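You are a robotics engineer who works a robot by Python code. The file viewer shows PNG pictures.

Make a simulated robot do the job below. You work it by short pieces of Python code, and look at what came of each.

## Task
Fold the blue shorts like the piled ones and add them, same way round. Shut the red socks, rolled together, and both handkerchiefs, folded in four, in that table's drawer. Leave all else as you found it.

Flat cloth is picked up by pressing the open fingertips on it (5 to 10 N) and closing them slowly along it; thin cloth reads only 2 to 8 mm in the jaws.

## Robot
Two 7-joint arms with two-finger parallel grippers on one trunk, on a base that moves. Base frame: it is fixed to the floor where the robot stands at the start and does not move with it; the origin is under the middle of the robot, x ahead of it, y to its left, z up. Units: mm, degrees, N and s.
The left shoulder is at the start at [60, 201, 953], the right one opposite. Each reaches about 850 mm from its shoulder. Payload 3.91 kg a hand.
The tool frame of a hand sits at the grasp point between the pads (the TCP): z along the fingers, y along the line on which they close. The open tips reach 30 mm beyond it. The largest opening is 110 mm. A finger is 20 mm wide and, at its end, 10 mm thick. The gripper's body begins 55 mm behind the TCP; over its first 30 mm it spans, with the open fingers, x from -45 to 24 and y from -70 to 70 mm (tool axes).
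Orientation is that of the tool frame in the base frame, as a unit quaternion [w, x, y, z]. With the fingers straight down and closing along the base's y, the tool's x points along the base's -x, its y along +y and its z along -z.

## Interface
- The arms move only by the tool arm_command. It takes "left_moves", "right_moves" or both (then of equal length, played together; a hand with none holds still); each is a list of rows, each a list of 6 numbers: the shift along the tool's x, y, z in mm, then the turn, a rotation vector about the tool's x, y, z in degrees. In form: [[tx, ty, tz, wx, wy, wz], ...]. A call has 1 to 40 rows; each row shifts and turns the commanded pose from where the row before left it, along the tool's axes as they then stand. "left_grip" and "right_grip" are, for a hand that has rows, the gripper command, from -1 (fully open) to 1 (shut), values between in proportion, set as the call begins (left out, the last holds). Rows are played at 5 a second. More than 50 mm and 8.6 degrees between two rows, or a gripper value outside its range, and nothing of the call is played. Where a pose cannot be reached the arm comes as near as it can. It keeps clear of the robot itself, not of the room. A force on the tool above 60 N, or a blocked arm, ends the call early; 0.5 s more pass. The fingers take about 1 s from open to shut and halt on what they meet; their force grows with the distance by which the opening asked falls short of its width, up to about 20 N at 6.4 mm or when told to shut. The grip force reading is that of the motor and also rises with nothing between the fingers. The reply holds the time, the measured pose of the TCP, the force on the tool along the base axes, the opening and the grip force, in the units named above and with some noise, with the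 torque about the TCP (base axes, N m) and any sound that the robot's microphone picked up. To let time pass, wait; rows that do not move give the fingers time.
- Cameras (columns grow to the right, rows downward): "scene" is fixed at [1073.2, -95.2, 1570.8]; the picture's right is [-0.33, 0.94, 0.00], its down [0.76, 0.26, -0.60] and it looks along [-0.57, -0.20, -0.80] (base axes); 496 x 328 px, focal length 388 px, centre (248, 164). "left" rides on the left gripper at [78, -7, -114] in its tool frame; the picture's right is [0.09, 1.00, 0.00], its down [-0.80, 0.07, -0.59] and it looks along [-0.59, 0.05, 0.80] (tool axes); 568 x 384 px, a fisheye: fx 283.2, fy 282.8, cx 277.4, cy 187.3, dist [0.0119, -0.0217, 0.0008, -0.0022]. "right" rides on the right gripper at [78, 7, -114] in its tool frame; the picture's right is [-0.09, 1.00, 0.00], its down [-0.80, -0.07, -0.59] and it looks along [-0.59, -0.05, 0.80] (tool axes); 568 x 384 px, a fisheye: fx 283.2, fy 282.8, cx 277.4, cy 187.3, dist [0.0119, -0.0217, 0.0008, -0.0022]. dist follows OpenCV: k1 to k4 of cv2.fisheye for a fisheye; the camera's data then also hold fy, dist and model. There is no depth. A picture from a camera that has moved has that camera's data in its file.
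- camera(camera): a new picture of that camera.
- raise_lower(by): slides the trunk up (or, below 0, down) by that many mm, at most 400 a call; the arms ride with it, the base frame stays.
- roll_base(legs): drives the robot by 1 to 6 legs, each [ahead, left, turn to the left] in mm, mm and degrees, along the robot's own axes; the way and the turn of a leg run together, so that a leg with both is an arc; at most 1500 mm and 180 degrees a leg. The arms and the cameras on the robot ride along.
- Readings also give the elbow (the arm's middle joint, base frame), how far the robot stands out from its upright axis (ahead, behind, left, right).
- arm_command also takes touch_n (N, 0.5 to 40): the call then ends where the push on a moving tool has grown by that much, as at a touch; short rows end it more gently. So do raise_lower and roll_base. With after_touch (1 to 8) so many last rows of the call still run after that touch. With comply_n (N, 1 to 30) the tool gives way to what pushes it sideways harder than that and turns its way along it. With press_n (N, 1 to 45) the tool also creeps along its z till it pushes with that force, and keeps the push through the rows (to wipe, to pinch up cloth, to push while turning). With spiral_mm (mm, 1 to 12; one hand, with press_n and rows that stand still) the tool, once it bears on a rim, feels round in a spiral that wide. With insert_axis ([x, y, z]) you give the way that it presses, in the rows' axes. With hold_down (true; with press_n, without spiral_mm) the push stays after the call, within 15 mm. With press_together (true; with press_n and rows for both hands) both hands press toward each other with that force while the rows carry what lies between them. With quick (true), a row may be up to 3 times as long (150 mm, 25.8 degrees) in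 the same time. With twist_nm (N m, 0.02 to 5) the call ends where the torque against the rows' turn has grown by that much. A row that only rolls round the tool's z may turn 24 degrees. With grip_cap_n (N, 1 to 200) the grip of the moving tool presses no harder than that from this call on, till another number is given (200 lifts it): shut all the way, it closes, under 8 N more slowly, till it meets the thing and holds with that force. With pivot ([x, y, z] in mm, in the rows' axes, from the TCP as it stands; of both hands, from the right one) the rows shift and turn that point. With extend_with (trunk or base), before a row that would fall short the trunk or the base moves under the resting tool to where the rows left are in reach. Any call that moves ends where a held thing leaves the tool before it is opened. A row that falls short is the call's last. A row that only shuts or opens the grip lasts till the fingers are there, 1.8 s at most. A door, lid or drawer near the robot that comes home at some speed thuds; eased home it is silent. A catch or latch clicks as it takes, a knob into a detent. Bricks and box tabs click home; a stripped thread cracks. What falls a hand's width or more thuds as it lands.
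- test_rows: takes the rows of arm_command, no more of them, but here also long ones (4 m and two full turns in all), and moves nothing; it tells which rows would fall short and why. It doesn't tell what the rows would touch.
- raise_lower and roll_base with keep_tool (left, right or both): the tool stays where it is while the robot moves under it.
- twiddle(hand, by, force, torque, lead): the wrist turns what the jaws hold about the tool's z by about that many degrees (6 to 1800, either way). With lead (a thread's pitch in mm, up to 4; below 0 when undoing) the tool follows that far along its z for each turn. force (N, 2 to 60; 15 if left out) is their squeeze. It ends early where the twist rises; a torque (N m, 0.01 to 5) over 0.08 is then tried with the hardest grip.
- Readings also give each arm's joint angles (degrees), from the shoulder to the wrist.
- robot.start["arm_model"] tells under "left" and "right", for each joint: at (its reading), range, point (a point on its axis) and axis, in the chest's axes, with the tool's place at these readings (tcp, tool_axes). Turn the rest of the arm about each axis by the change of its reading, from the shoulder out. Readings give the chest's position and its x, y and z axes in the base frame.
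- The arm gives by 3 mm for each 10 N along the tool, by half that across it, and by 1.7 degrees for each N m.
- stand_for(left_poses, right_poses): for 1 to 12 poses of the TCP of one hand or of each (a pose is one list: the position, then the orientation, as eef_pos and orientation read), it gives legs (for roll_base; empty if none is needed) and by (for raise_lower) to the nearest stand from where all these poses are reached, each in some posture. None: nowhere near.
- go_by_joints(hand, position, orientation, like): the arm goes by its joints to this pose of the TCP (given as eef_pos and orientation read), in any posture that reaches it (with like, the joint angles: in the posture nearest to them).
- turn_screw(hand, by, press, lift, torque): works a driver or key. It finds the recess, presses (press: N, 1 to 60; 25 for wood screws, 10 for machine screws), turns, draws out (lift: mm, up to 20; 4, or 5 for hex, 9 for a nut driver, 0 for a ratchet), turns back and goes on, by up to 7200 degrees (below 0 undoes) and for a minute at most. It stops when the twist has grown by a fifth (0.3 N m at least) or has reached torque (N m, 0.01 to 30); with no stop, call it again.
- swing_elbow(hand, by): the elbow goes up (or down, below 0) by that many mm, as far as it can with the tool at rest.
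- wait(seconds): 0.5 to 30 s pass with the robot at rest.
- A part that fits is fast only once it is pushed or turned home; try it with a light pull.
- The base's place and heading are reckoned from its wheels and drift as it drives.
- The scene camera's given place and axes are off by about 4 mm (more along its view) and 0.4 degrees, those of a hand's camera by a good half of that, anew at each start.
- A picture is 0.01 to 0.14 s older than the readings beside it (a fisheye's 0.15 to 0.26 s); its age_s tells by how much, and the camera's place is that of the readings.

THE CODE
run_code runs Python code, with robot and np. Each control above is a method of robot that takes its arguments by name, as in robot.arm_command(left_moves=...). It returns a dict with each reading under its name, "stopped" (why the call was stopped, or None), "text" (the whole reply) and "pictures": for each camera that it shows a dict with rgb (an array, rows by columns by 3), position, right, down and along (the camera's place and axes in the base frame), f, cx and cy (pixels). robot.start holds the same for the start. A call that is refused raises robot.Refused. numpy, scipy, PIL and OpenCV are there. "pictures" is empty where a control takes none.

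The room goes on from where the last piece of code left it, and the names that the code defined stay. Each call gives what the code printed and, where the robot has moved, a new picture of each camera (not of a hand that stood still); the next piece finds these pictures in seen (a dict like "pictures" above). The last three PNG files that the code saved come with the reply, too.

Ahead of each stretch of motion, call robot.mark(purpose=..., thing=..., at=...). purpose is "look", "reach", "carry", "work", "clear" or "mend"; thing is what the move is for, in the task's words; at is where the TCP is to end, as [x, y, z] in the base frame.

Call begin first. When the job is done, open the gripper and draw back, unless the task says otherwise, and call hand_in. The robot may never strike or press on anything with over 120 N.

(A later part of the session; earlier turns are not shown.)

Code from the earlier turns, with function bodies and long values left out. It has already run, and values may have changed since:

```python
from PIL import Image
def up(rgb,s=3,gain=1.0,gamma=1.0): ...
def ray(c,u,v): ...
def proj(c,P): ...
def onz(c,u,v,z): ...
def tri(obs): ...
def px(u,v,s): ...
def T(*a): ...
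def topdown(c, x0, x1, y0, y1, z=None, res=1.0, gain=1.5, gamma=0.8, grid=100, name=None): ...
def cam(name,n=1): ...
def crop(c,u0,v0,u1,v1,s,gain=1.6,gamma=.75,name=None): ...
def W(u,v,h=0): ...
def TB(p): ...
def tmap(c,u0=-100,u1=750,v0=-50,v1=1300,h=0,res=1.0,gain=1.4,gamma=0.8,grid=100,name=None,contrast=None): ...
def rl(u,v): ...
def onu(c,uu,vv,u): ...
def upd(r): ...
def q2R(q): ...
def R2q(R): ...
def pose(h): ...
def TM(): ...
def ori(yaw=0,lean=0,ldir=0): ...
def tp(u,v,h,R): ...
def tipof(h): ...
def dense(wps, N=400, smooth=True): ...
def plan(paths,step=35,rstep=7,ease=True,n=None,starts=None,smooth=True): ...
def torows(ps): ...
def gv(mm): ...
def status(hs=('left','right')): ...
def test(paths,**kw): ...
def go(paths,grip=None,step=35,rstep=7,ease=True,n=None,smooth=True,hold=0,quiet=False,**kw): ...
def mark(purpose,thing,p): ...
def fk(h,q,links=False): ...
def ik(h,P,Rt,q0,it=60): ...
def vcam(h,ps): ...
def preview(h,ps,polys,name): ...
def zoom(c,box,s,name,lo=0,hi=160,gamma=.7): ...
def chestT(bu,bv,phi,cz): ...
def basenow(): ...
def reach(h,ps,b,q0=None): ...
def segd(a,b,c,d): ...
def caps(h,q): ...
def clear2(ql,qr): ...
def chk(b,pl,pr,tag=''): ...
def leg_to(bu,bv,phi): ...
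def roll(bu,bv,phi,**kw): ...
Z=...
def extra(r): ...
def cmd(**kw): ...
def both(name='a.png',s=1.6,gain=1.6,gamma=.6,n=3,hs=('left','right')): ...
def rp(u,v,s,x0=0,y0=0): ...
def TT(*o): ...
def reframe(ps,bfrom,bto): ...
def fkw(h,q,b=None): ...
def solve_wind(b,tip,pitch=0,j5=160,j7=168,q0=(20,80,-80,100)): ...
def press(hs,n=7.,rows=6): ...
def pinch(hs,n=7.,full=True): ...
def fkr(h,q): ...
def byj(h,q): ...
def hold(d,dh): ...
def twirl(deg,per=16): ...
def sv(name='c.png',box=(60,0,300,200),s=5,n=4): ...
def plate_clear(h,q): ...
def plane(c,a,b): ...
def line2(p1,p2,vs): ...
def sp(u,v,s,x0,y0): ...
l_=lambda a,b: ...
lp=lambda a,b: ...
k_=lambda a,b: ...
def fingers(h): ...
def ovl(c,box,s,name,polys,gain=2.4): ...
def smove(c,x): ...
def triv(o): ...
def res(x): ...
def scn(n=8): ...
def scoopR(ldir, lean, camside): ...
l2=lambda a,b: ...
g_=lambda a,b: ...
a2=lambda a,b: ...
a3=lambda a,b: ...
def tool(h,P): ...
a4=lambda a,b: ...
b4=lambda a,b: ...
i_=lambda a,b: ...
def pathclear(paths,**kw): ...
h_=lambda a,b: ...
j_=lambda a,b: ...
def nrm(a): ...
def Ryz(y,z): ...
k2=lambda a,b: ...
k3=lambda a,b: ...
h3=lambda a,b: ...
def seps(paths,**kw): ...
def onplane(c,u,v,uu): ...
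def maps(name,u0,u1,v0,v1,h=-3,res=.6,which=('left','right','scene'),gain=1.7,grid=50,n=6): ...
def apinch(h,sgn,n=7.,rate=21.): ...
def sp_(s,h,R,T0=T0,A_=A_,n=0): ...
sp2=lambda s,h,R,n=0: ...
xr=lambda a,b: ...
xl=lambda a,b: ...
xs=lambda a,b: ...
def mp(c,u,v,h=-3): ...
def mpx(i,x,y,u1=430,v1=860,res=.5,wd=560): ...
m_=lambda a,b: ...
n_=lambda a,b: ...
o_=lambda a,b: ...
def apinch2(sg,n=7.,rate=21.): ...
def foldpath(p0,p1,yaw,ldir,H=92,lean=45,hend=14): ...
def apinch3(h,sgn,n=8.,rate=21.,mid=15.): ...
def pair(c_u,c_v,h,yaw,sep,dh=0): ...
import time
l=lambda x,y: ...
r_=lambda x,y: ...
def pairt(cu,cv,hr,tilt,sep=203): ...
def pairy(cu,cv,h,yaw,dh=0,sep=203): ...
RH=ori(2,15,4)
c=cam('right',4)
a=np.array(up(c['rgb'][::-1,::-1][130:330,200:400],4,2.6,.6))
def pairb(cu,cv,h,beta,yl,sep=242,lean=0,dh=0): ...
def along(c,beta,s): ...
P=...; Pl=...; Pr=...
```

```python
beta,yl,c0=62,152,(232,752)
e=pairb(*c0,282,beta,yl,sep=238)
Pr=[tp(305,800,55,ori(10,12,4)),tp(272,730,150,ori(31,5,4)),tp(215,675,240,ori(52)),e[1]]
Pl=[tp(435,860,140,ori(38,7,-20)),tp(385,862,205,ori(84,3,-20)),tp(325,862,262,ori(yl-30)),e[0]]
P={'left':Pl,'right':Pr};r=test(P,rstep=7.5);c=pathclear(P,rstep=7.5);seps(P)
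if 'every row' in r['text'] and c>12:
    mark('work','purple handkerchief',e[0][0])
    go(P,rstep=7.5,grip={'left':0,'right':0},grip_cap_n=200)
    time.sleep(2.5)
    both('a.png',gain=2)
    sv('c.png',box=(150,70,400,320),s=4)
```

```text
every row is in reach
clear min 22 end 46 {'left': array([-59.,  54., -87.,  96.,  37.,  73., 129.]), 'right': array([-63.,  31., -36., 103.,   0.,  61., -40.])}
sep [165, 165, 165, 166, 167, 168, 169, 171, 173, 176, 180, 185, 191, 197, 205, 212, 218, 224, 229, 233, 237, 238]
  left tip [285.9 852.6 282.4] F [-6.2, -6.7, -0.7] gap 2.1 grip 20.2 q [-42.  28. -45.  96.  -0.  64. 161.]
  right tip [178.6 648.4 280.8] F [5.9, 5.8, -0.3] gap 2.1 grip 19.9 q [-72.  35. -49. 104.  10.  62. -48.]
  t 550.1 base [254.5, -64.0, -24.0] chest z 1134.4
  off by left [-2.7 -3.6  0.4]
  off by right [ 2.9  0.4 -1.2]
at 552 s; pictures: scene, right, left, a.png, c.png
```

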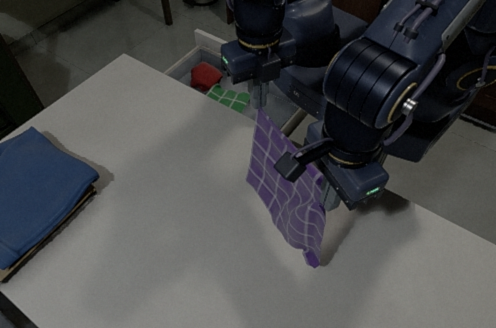

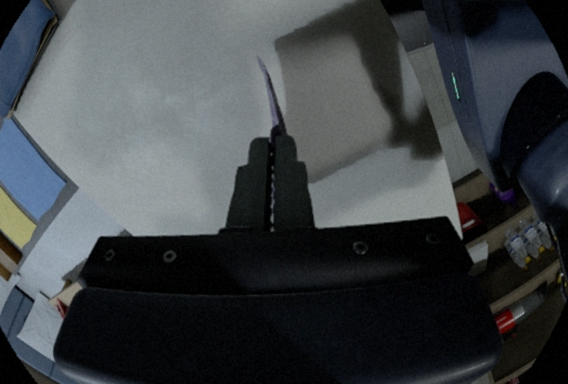

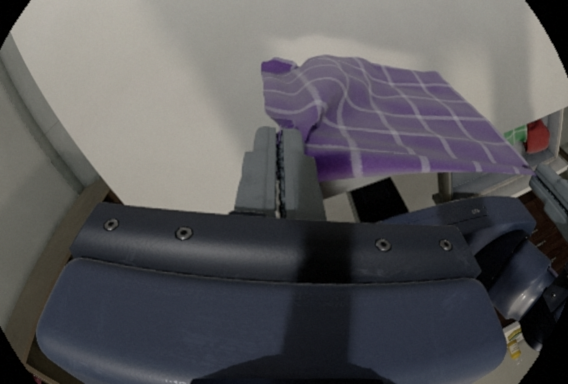

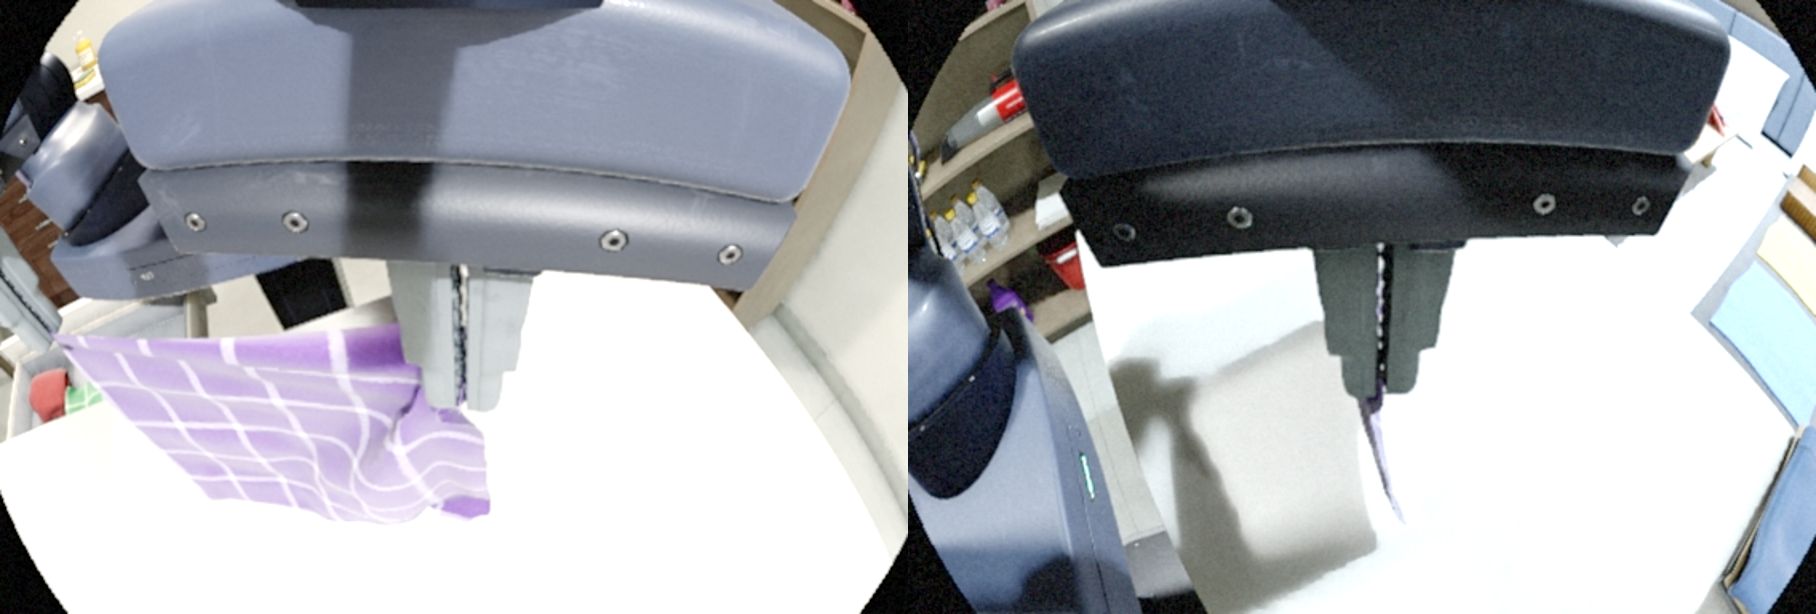

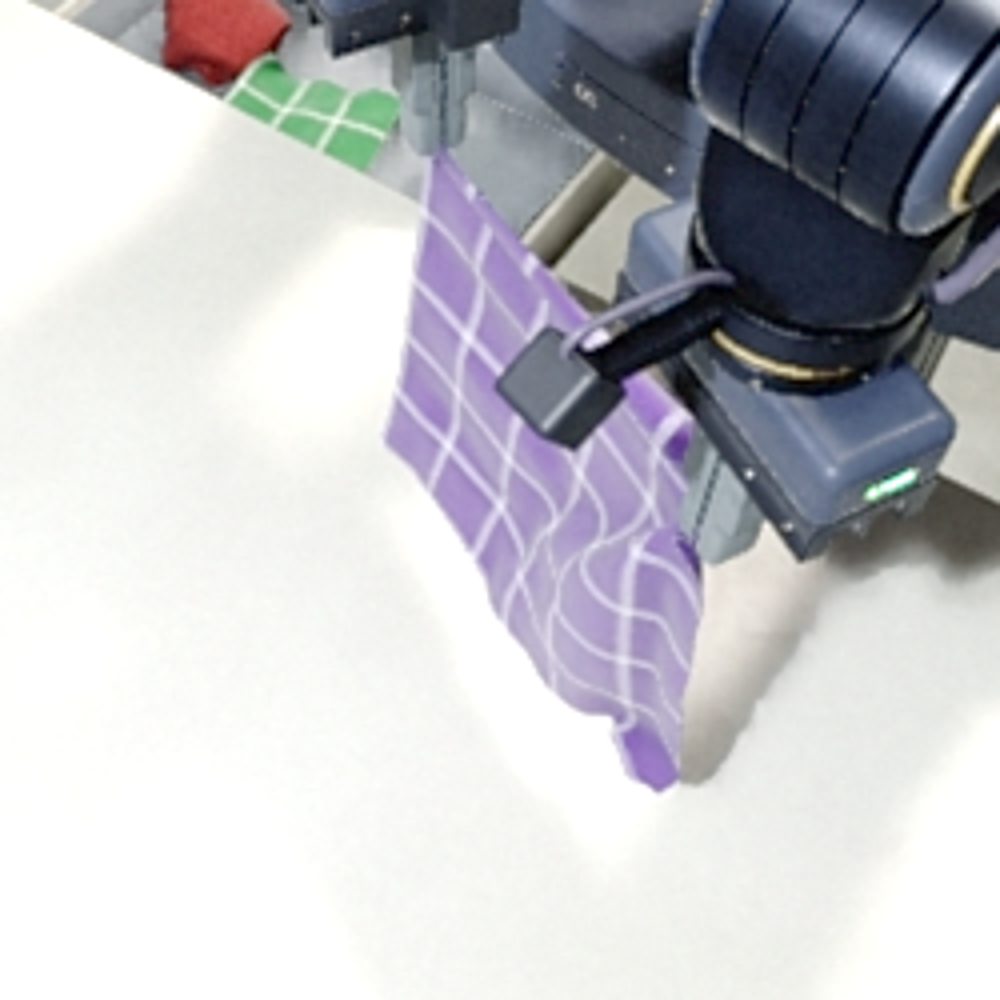

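```python
SEP=226
def wb(s,h,l=0,yl_=152): return pairb(*along(c0,beta,s),h,beta,yl_,sep=SEP,lean=l)
ws=[wb(0,250),wb(35,222),wb(95,190),wb(160,150),wb(212,116)]
ws2=[wb(178,100,10),wb(142,72,22),wb(120,38,33),wb(111,14,38)]
P={'left':[w[0] for w in ws],'right':[w[1] for w in ws]}
P2={'left':[w[0] for w in ws+ws2],'right':[w[1] for w in ws+ws2]}
r=test(P);pathclear(P);r=test(P2);pathclear(P2)
```

```text
every row is in reach
clear min -7 end 65 {'left': array([-29.,  90., -85.,  46.,  67.,  81., 145.]), 'right': array([-31.,  65., -36.,  71.,  15.,  55., -66.])}
every row is in reach
clear min -59 end -59 {'left': array([-32.,  79., -53., 106., 136.,  45.,  51.]), 'right': array([-66.,  88., -44., 110.,  27.,  -8., -43.])}
at 552 s; pictures: scene
```

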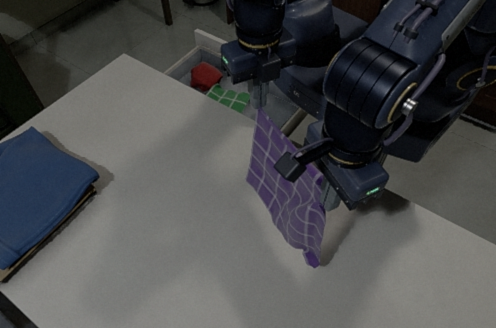

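```python
mark('work','purple handkerchief',P['left'][-1][0])
go(P,step=22)
both('a.png',gain=2)
cs=maps('b.png',200,520,500,880,res=.65,grid=50,h=-2,gain=2.0)
```

```text
left tip [474.3 752.6 118.2] F [-5.5, -5.9, -0.8] gap 2.1 grip 20.2 q [-20.  72. -33.  47.  13.  67. 162.]
  right tip [365.6 549.8 117. ] F [5.5, 5.3, -0.5] gap 2.1 grip 20.1 q [-32.  64. -37.  73.  17.  54. -68.]
  t 555.0 base [254.4, -64.0, -24.0] chest z 1134.4
  off by left [ 2.1 -0.   2.2]
  off by right [-1.3 -2.6  1. ]
at 555 s; pictures: scene, right, left, a.png, b.png
```

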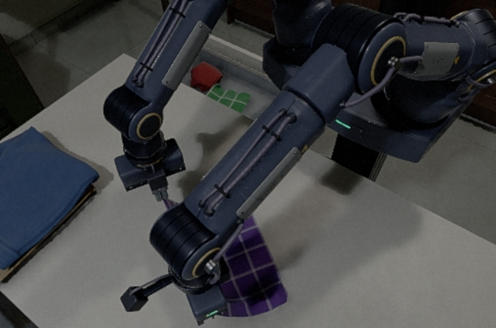

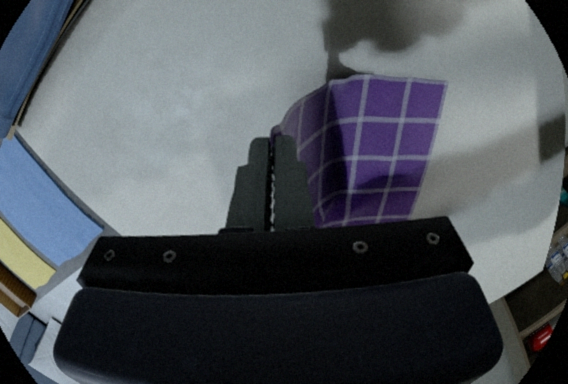

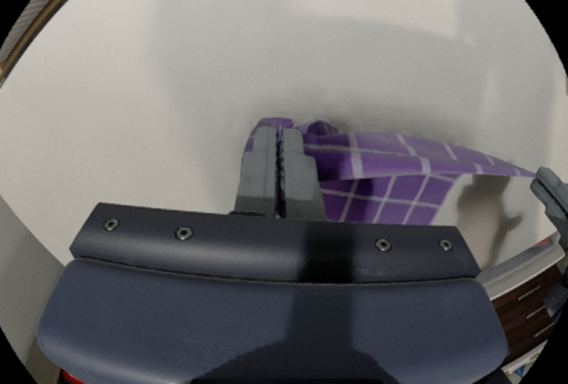

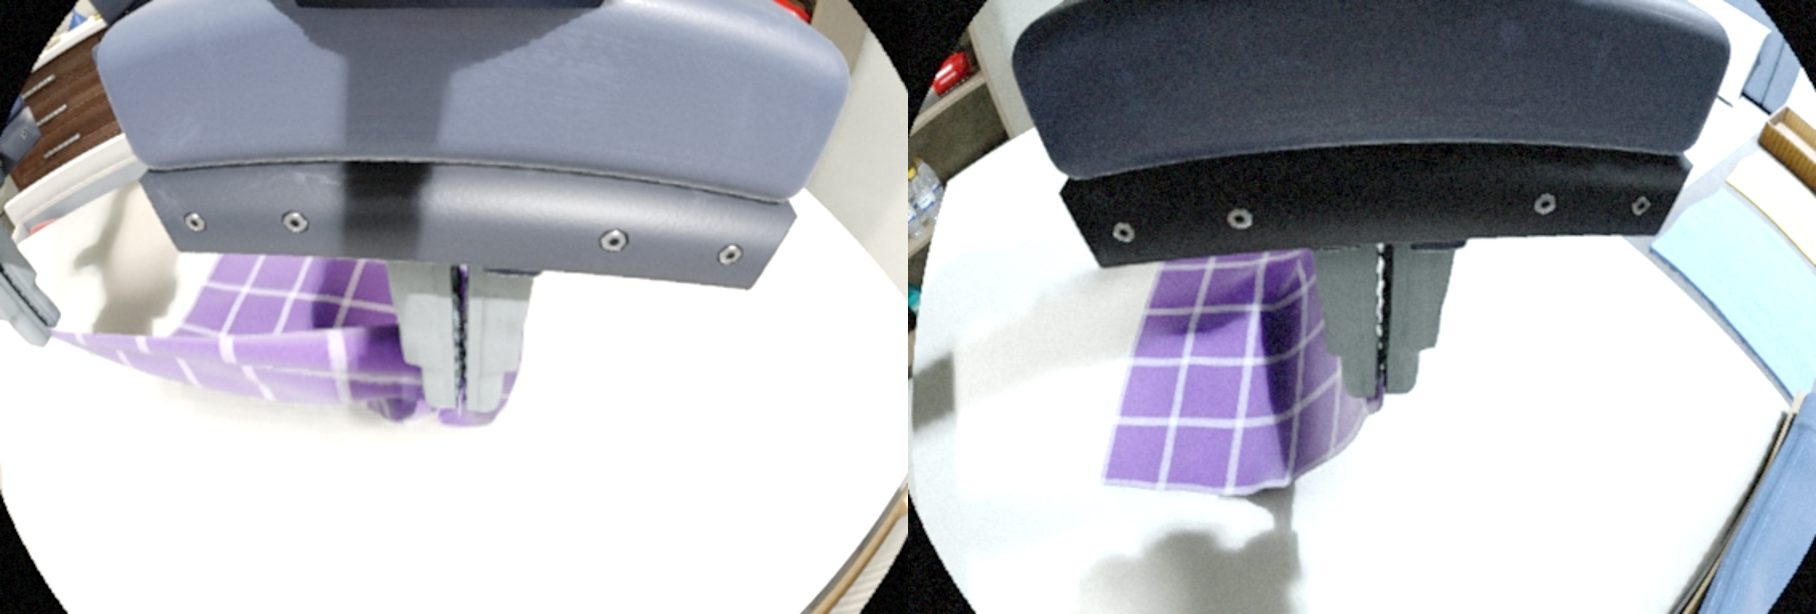

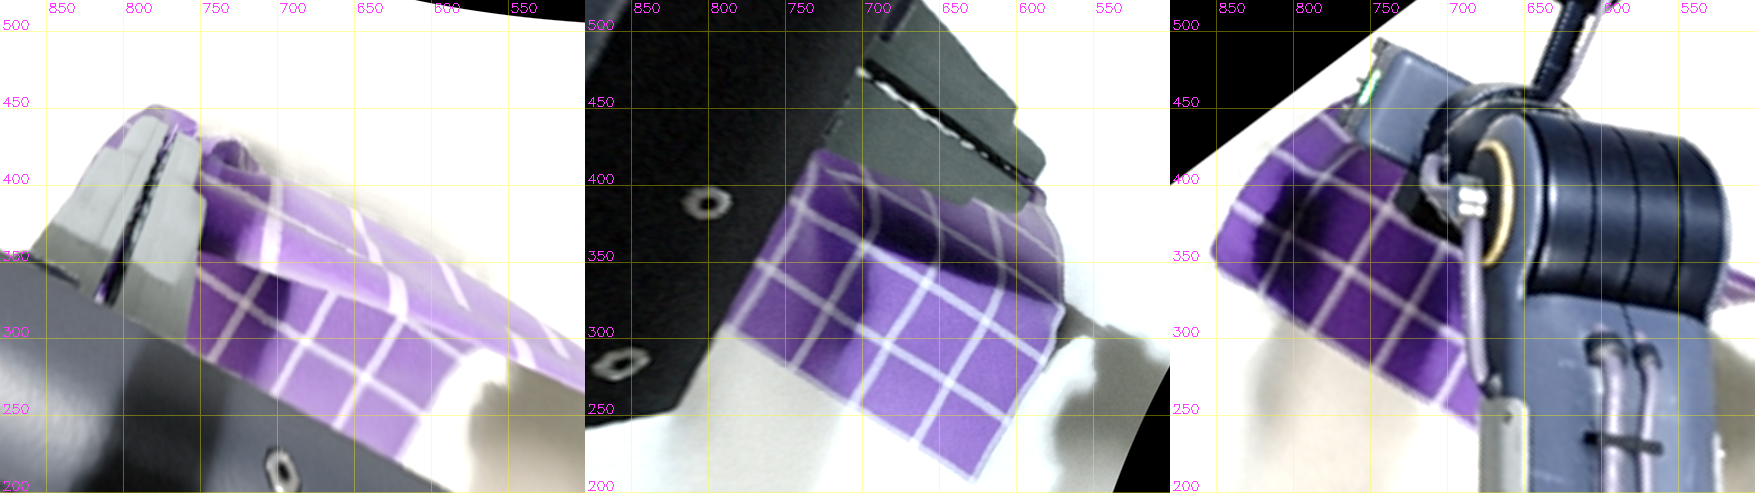

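```python
beta=59;cH=(272.4,735.8)
def wd(d,h,l=0,sep=220,yl_=150): return pairb(*along(cH,beta,d),h,beta,yl_,sep=sep,lean=l)
ws=[wd(135,105,5),wd(98,94,12),wd(62,68,20)]
ws2=[wd(40,36,27),wd(29,12,30)]
P={'left':[w[0] for w in ws],'right':[w[1] for w in ws]}
P2={'left':[w[0] for w in ws+ws2],'right':[w[1] for w in ws+ws2]}
r=test(P2)
if 'every row' in r['text']:
    go(P,step=20,rstep=5)
    both('a.png',gain=2)
    cs=maps('b.png',180,500,520,900,res=.65,grid=50,h=-2,gain=2.0)
    sv('c.png',box=(150,150,350,328),s=5,n=8)
```

```text
every row is in reach
  left tip [383.3 802.4  67.4] F [-2.0, -2.3, -0.6] gap 2.1 grip 19.7 q [-15.  53. -21.  98.  17.  14. 142.]
  right tip [267.9 607.7  66.4] F [2.1, 1.3, -0.1] gap 2.1 grip 19.8 q [-58.  68. -42. 107.  20.  15. -52.]
  t 557.4 base [254.5, -64.0, -24.0] chest z 1134.1
  off by left [ 2.2  3.5 -0.6]
at 557 s; pictures: scene, right, left, a.png, b.png, c.png
```

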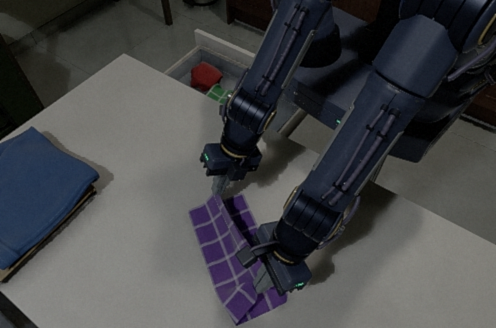

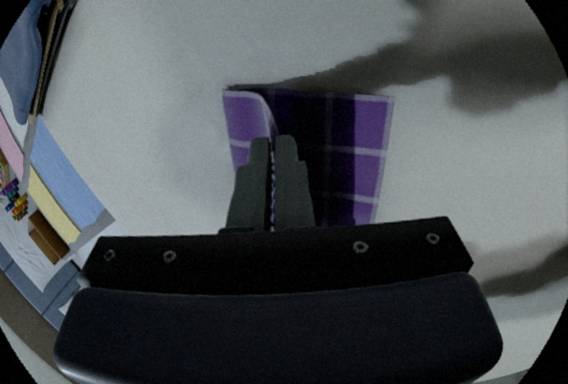

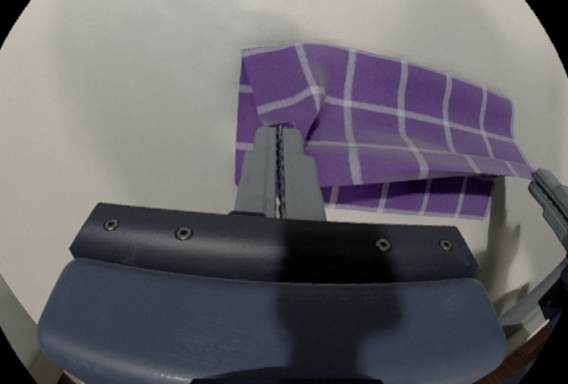

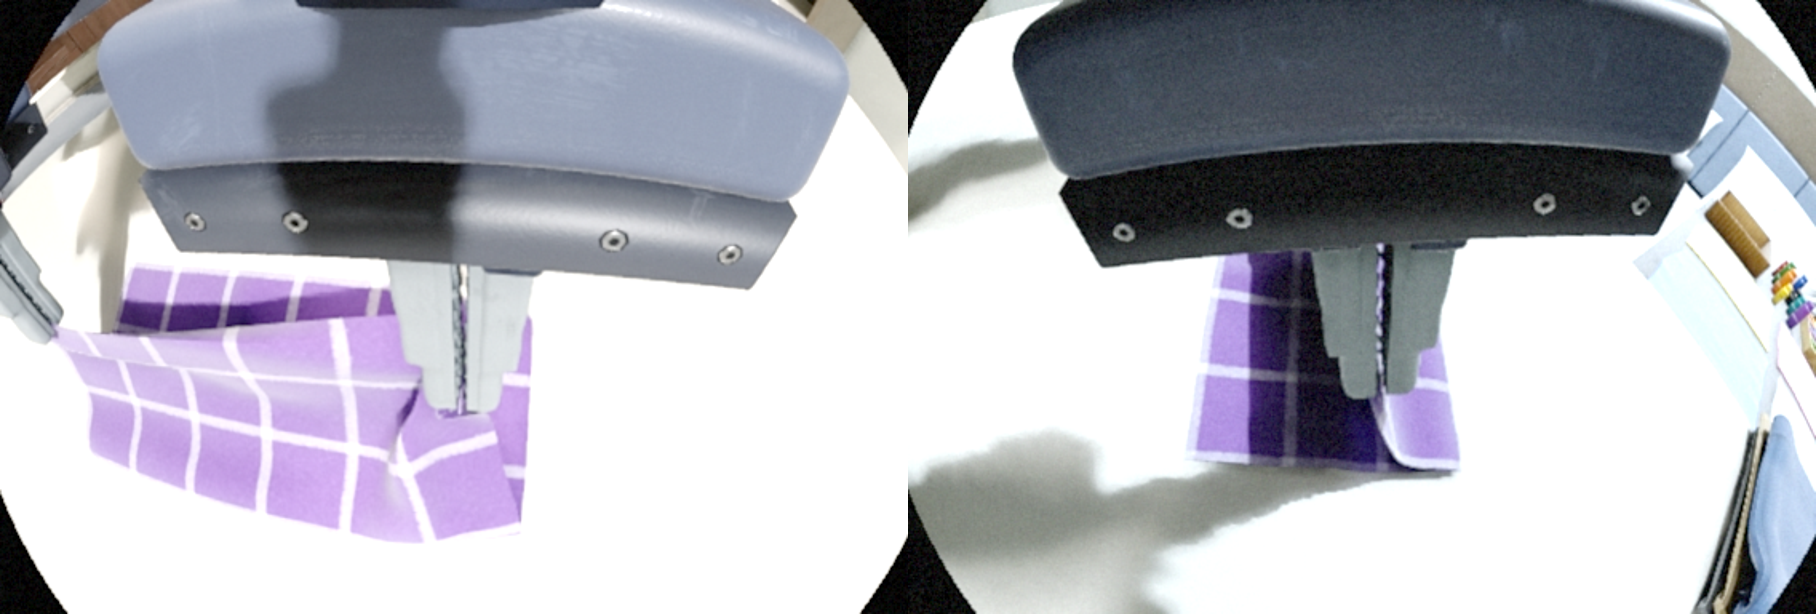

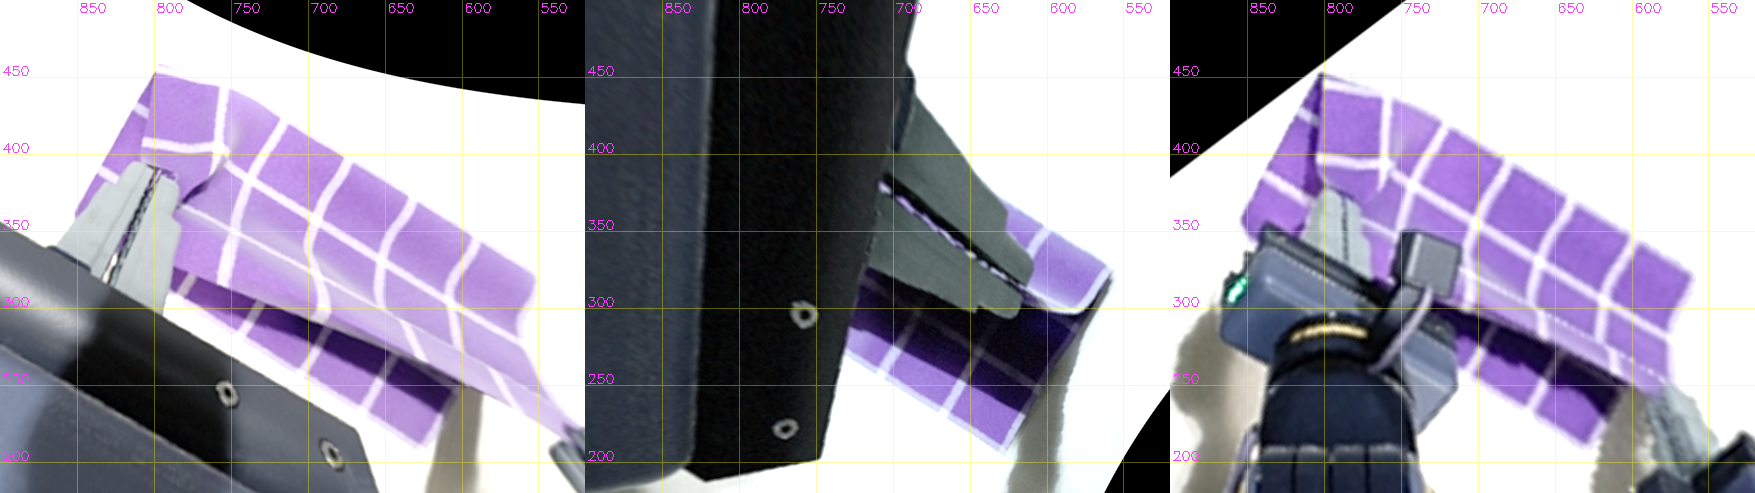

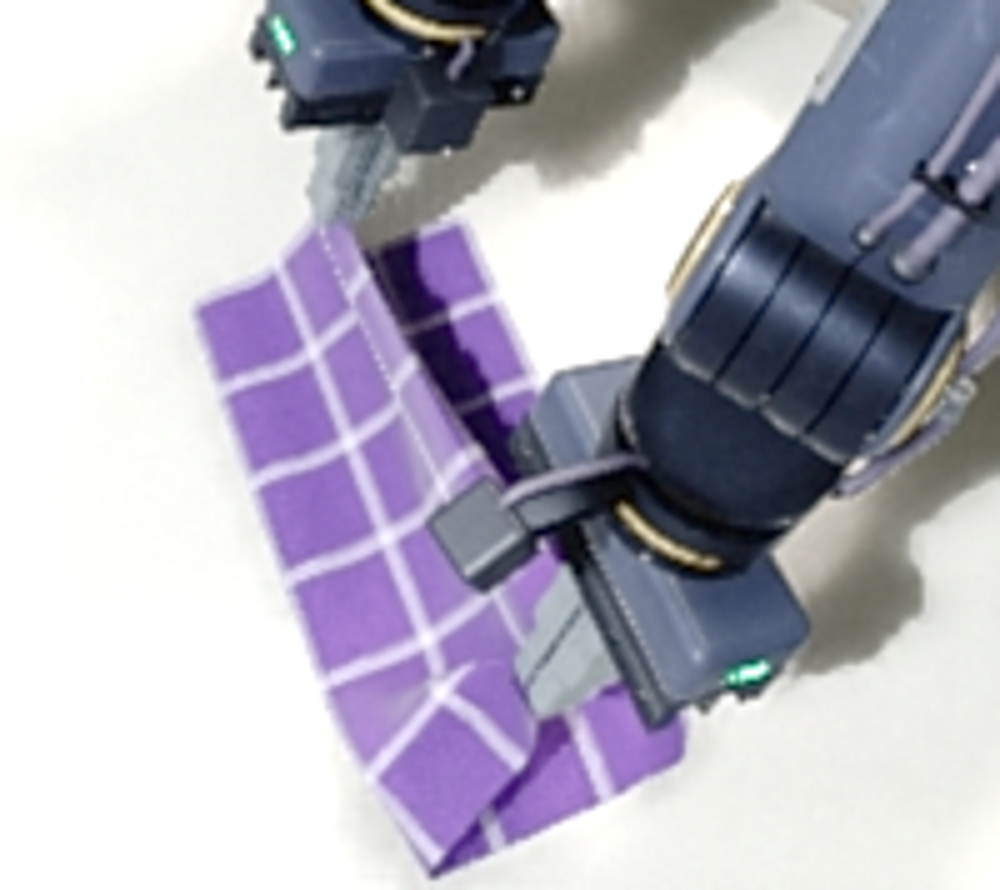

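```python
ws2=[wd(40,36,27,sep=224),wd(28,11,30,sep=224)]
P={'left':[w[0] for w in ws2],'right':[w[1] for w in ws2]}
r=test(P)
if 'every row' in r['text']:
    go(P,step=15,rstep=5)
    both('a.png',gain=2)
    cs=maps('b.png',180,500,520,900,res=.65,grid=50,h=0,gain=2.0)
    sv('c.png',box=(150,150,350,328),s=5,n=8)
```

```text
every row is in reach
  left tip [355.6 818.   10.3] F [-2.2, -2.0, -0.4] gap 2.1 grip 20.5 q [  9.  56.  -0. 109.   9. -14. 134.]
  right tip [238.5 624.9  10.1] F [1.5, 1.1, 0.2] gap 2.1 grip 19.5 q [-67.  83. -40. 112.  27.  -1. -42.]
  t 559.1 base [254.5, -64.0, -24.0] chest z 1133.7
at 559 s; pictures: scene, right, left, a.png, b.png, c.png
```

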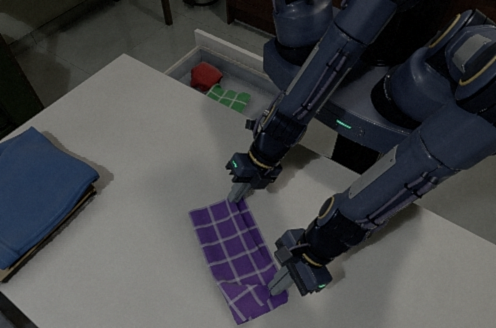

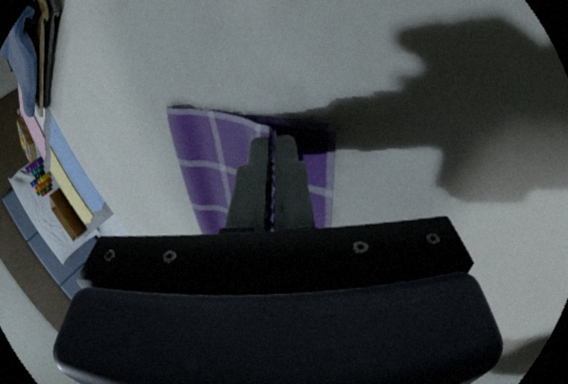

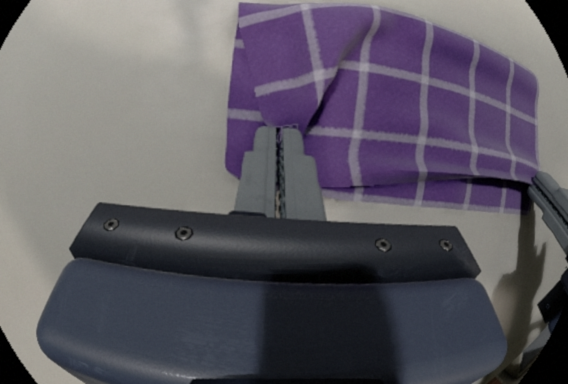

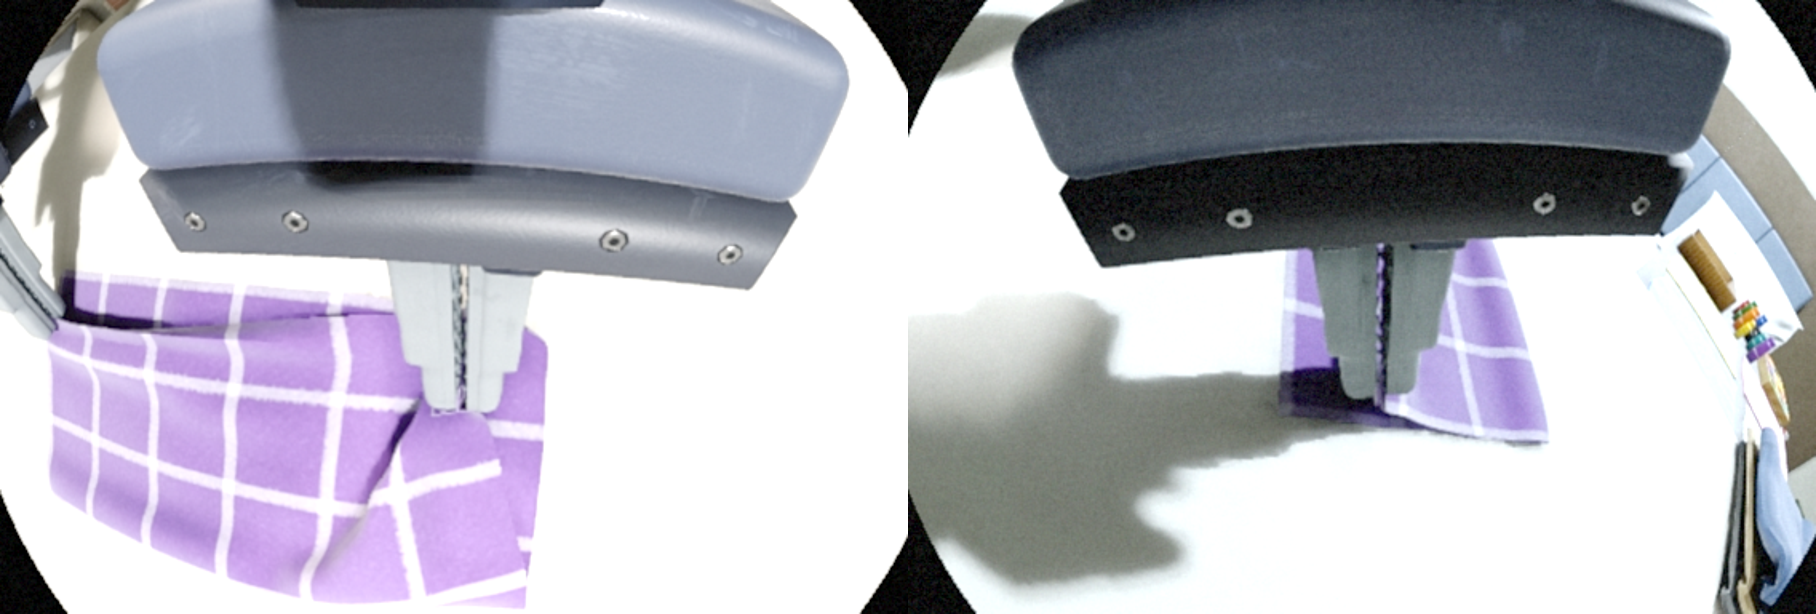

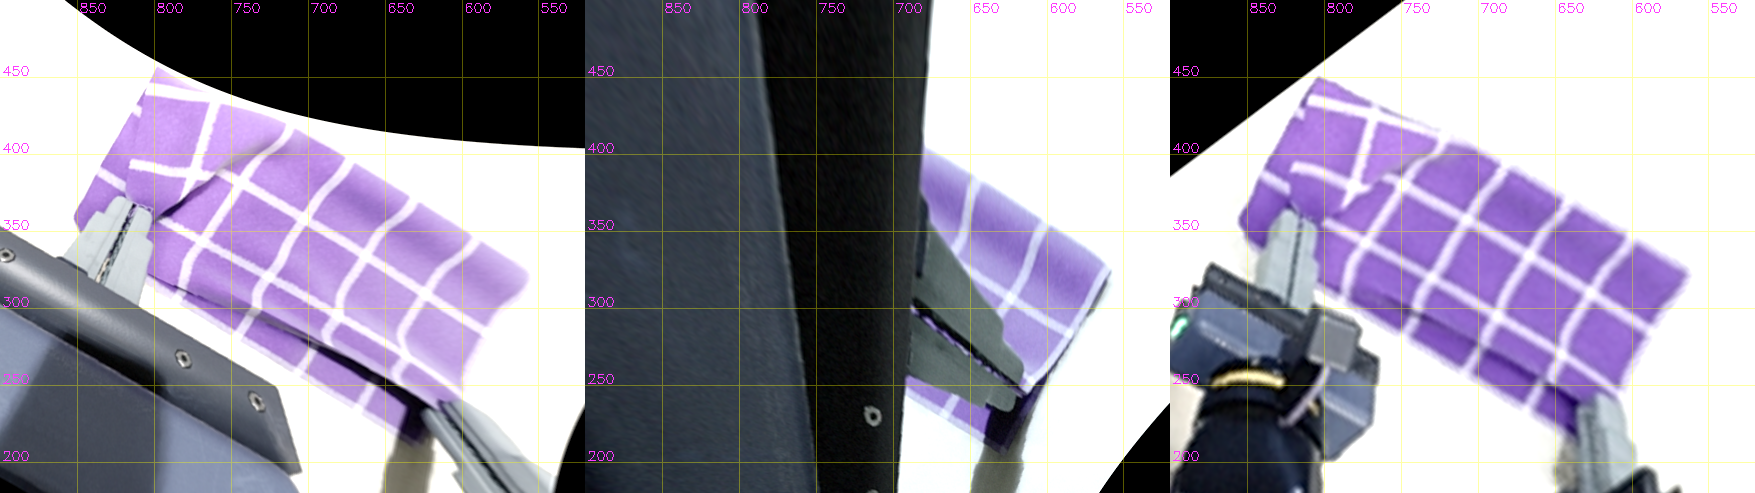

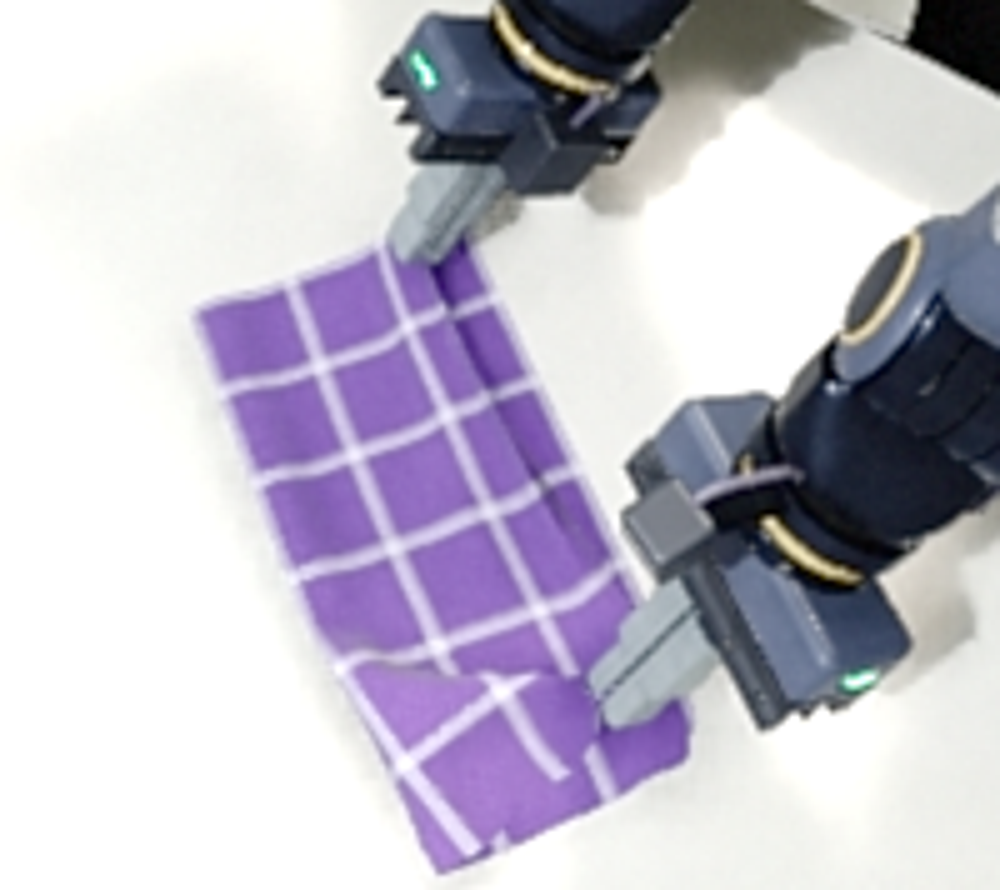

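```python
dv=np.array([0.857,-0.515]);lv=np.array([.515,.857])
tl=tipof('left');tr=tipof('right');Rl=pose('left')[1];Rr=pose('right')[1]
def off(t,d,l,h): p=t[:2]+dv*d+lv*l;return (p[0],p[1],h)
P={'left':[tp(*off(tl,-12,8,9),Rl),tp(*off(tl,-32,20,12),Rl),tp(*off(tl,-40,26,45),ori(150,22,-31))],
   'right':[tp(*off(tr,-14,0,10),Rr),tp(*off(tr,-36,-2,12),Rr),tp(*off(tr,-44,-6,45),ori(59,22,-31))]}
r=test(P)
if 'every row' in r['text']:
    mark('clear','purple handkerchief',P['right'][-1][0])
    cmd(left_moves=[Z],right_moves=[Z],left_grip=gv(18),right_grip=gv(17))
    go(P,step=13)
    both('a.png',gain=2)
    cs=maps('b.png',180,500,520,900,res=.65,grid=50,h=0,gain=2.0)
    sv('c.png',box=(150,150,350,328),s=5,n=8)
```

```text
every row is in reach
  left tip [334.9 861.2  45. ] F [-0.1, 0.2, -0.2] gap 18.2 grip 0.0 q [  2.  47. -10. 110.  12.   1. 134.]
  right tip [197.7 641.9  44.9] F [-0.1, -0.9, 0.4] gap 16.9 grip 0.1 q [-69.  72. -39. 118.  25.   6. -43.]
  t 561.7 base [254.5, -64.0, -24.0] chest z 1133.7
at 562 s; pictures: scene, right, left, a.png, b.png, c.png
```

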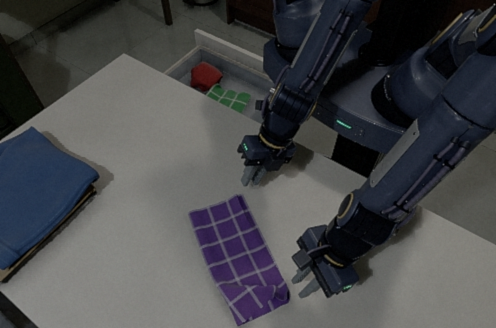

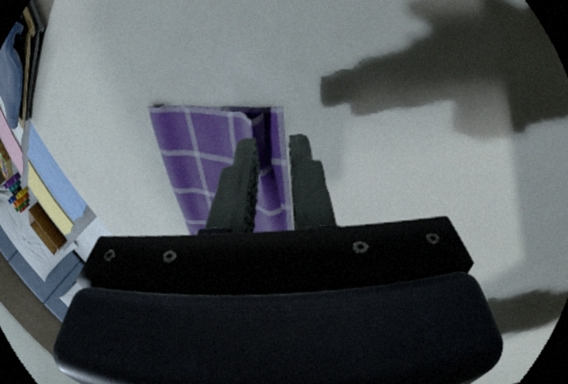

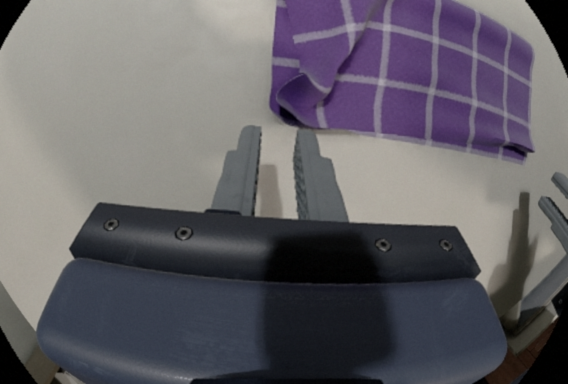

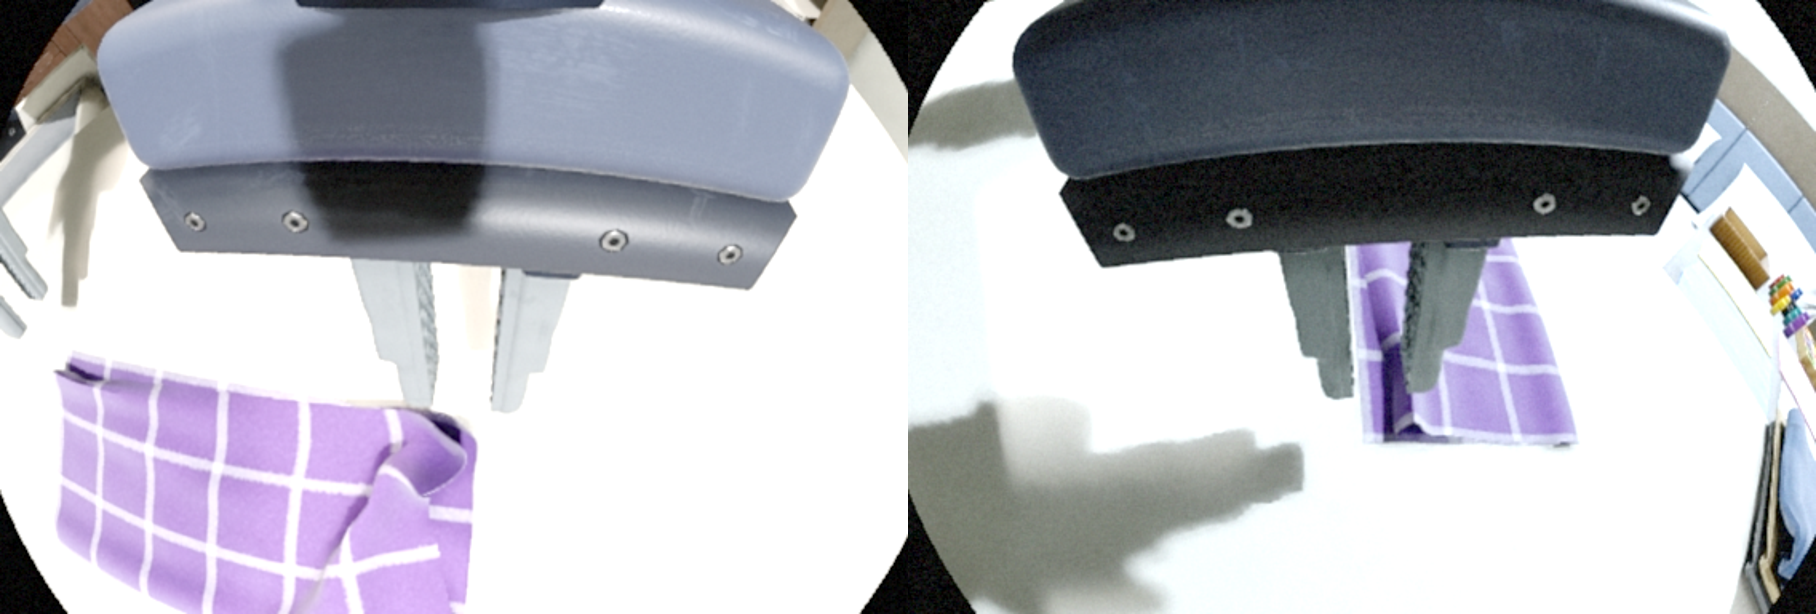

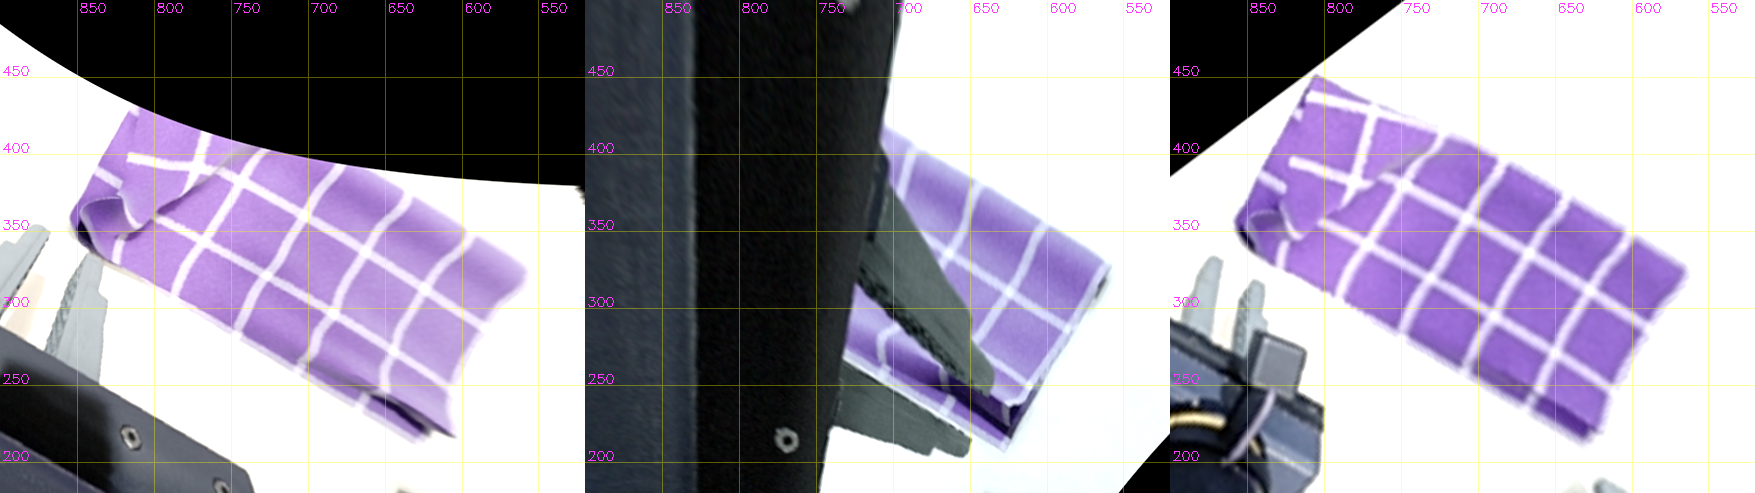

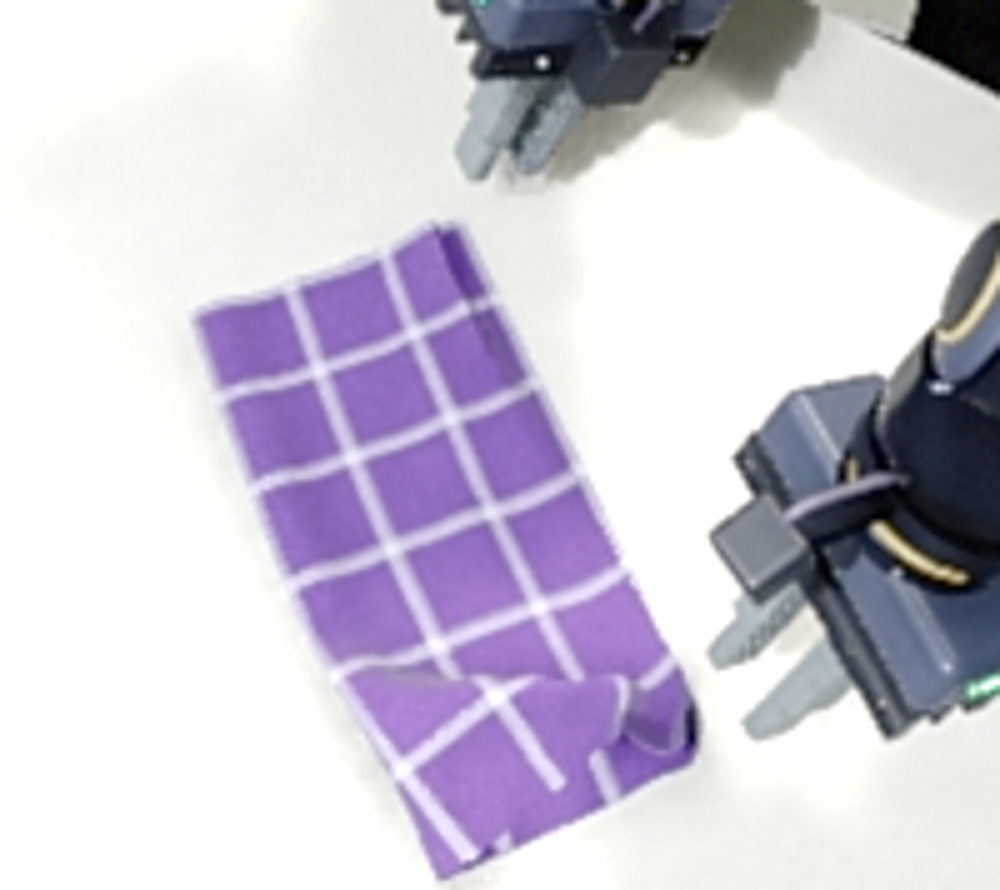

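```python
status()
```

```text
left tip [334.9 861.2  45. ] F [-0.1, 0.2, -0.2] gap 18.2 grip 0.0 q [  2.  47. -10. 110.  12.   1. 134.]
  right tip [197.7 641.9  44.9] F [-0.1, -0.9, 0.4] gap 16.9 grip 0.1 q [-69.  72. -39. 118.  25.   6. -43.]
  t 561.7 base [254.5, -64.0, -24.0] chest z 1133.7
at 562 s; pictures: none, as the robot has not moved
```

```python
cs=maps('a.png',150,520,500,920,res=.7)
both('b.png')
sv('c.png',box=(0,0,496,328),s=3)
```

```text
at 562 s; pictures: a.png, b.png, c.png
```

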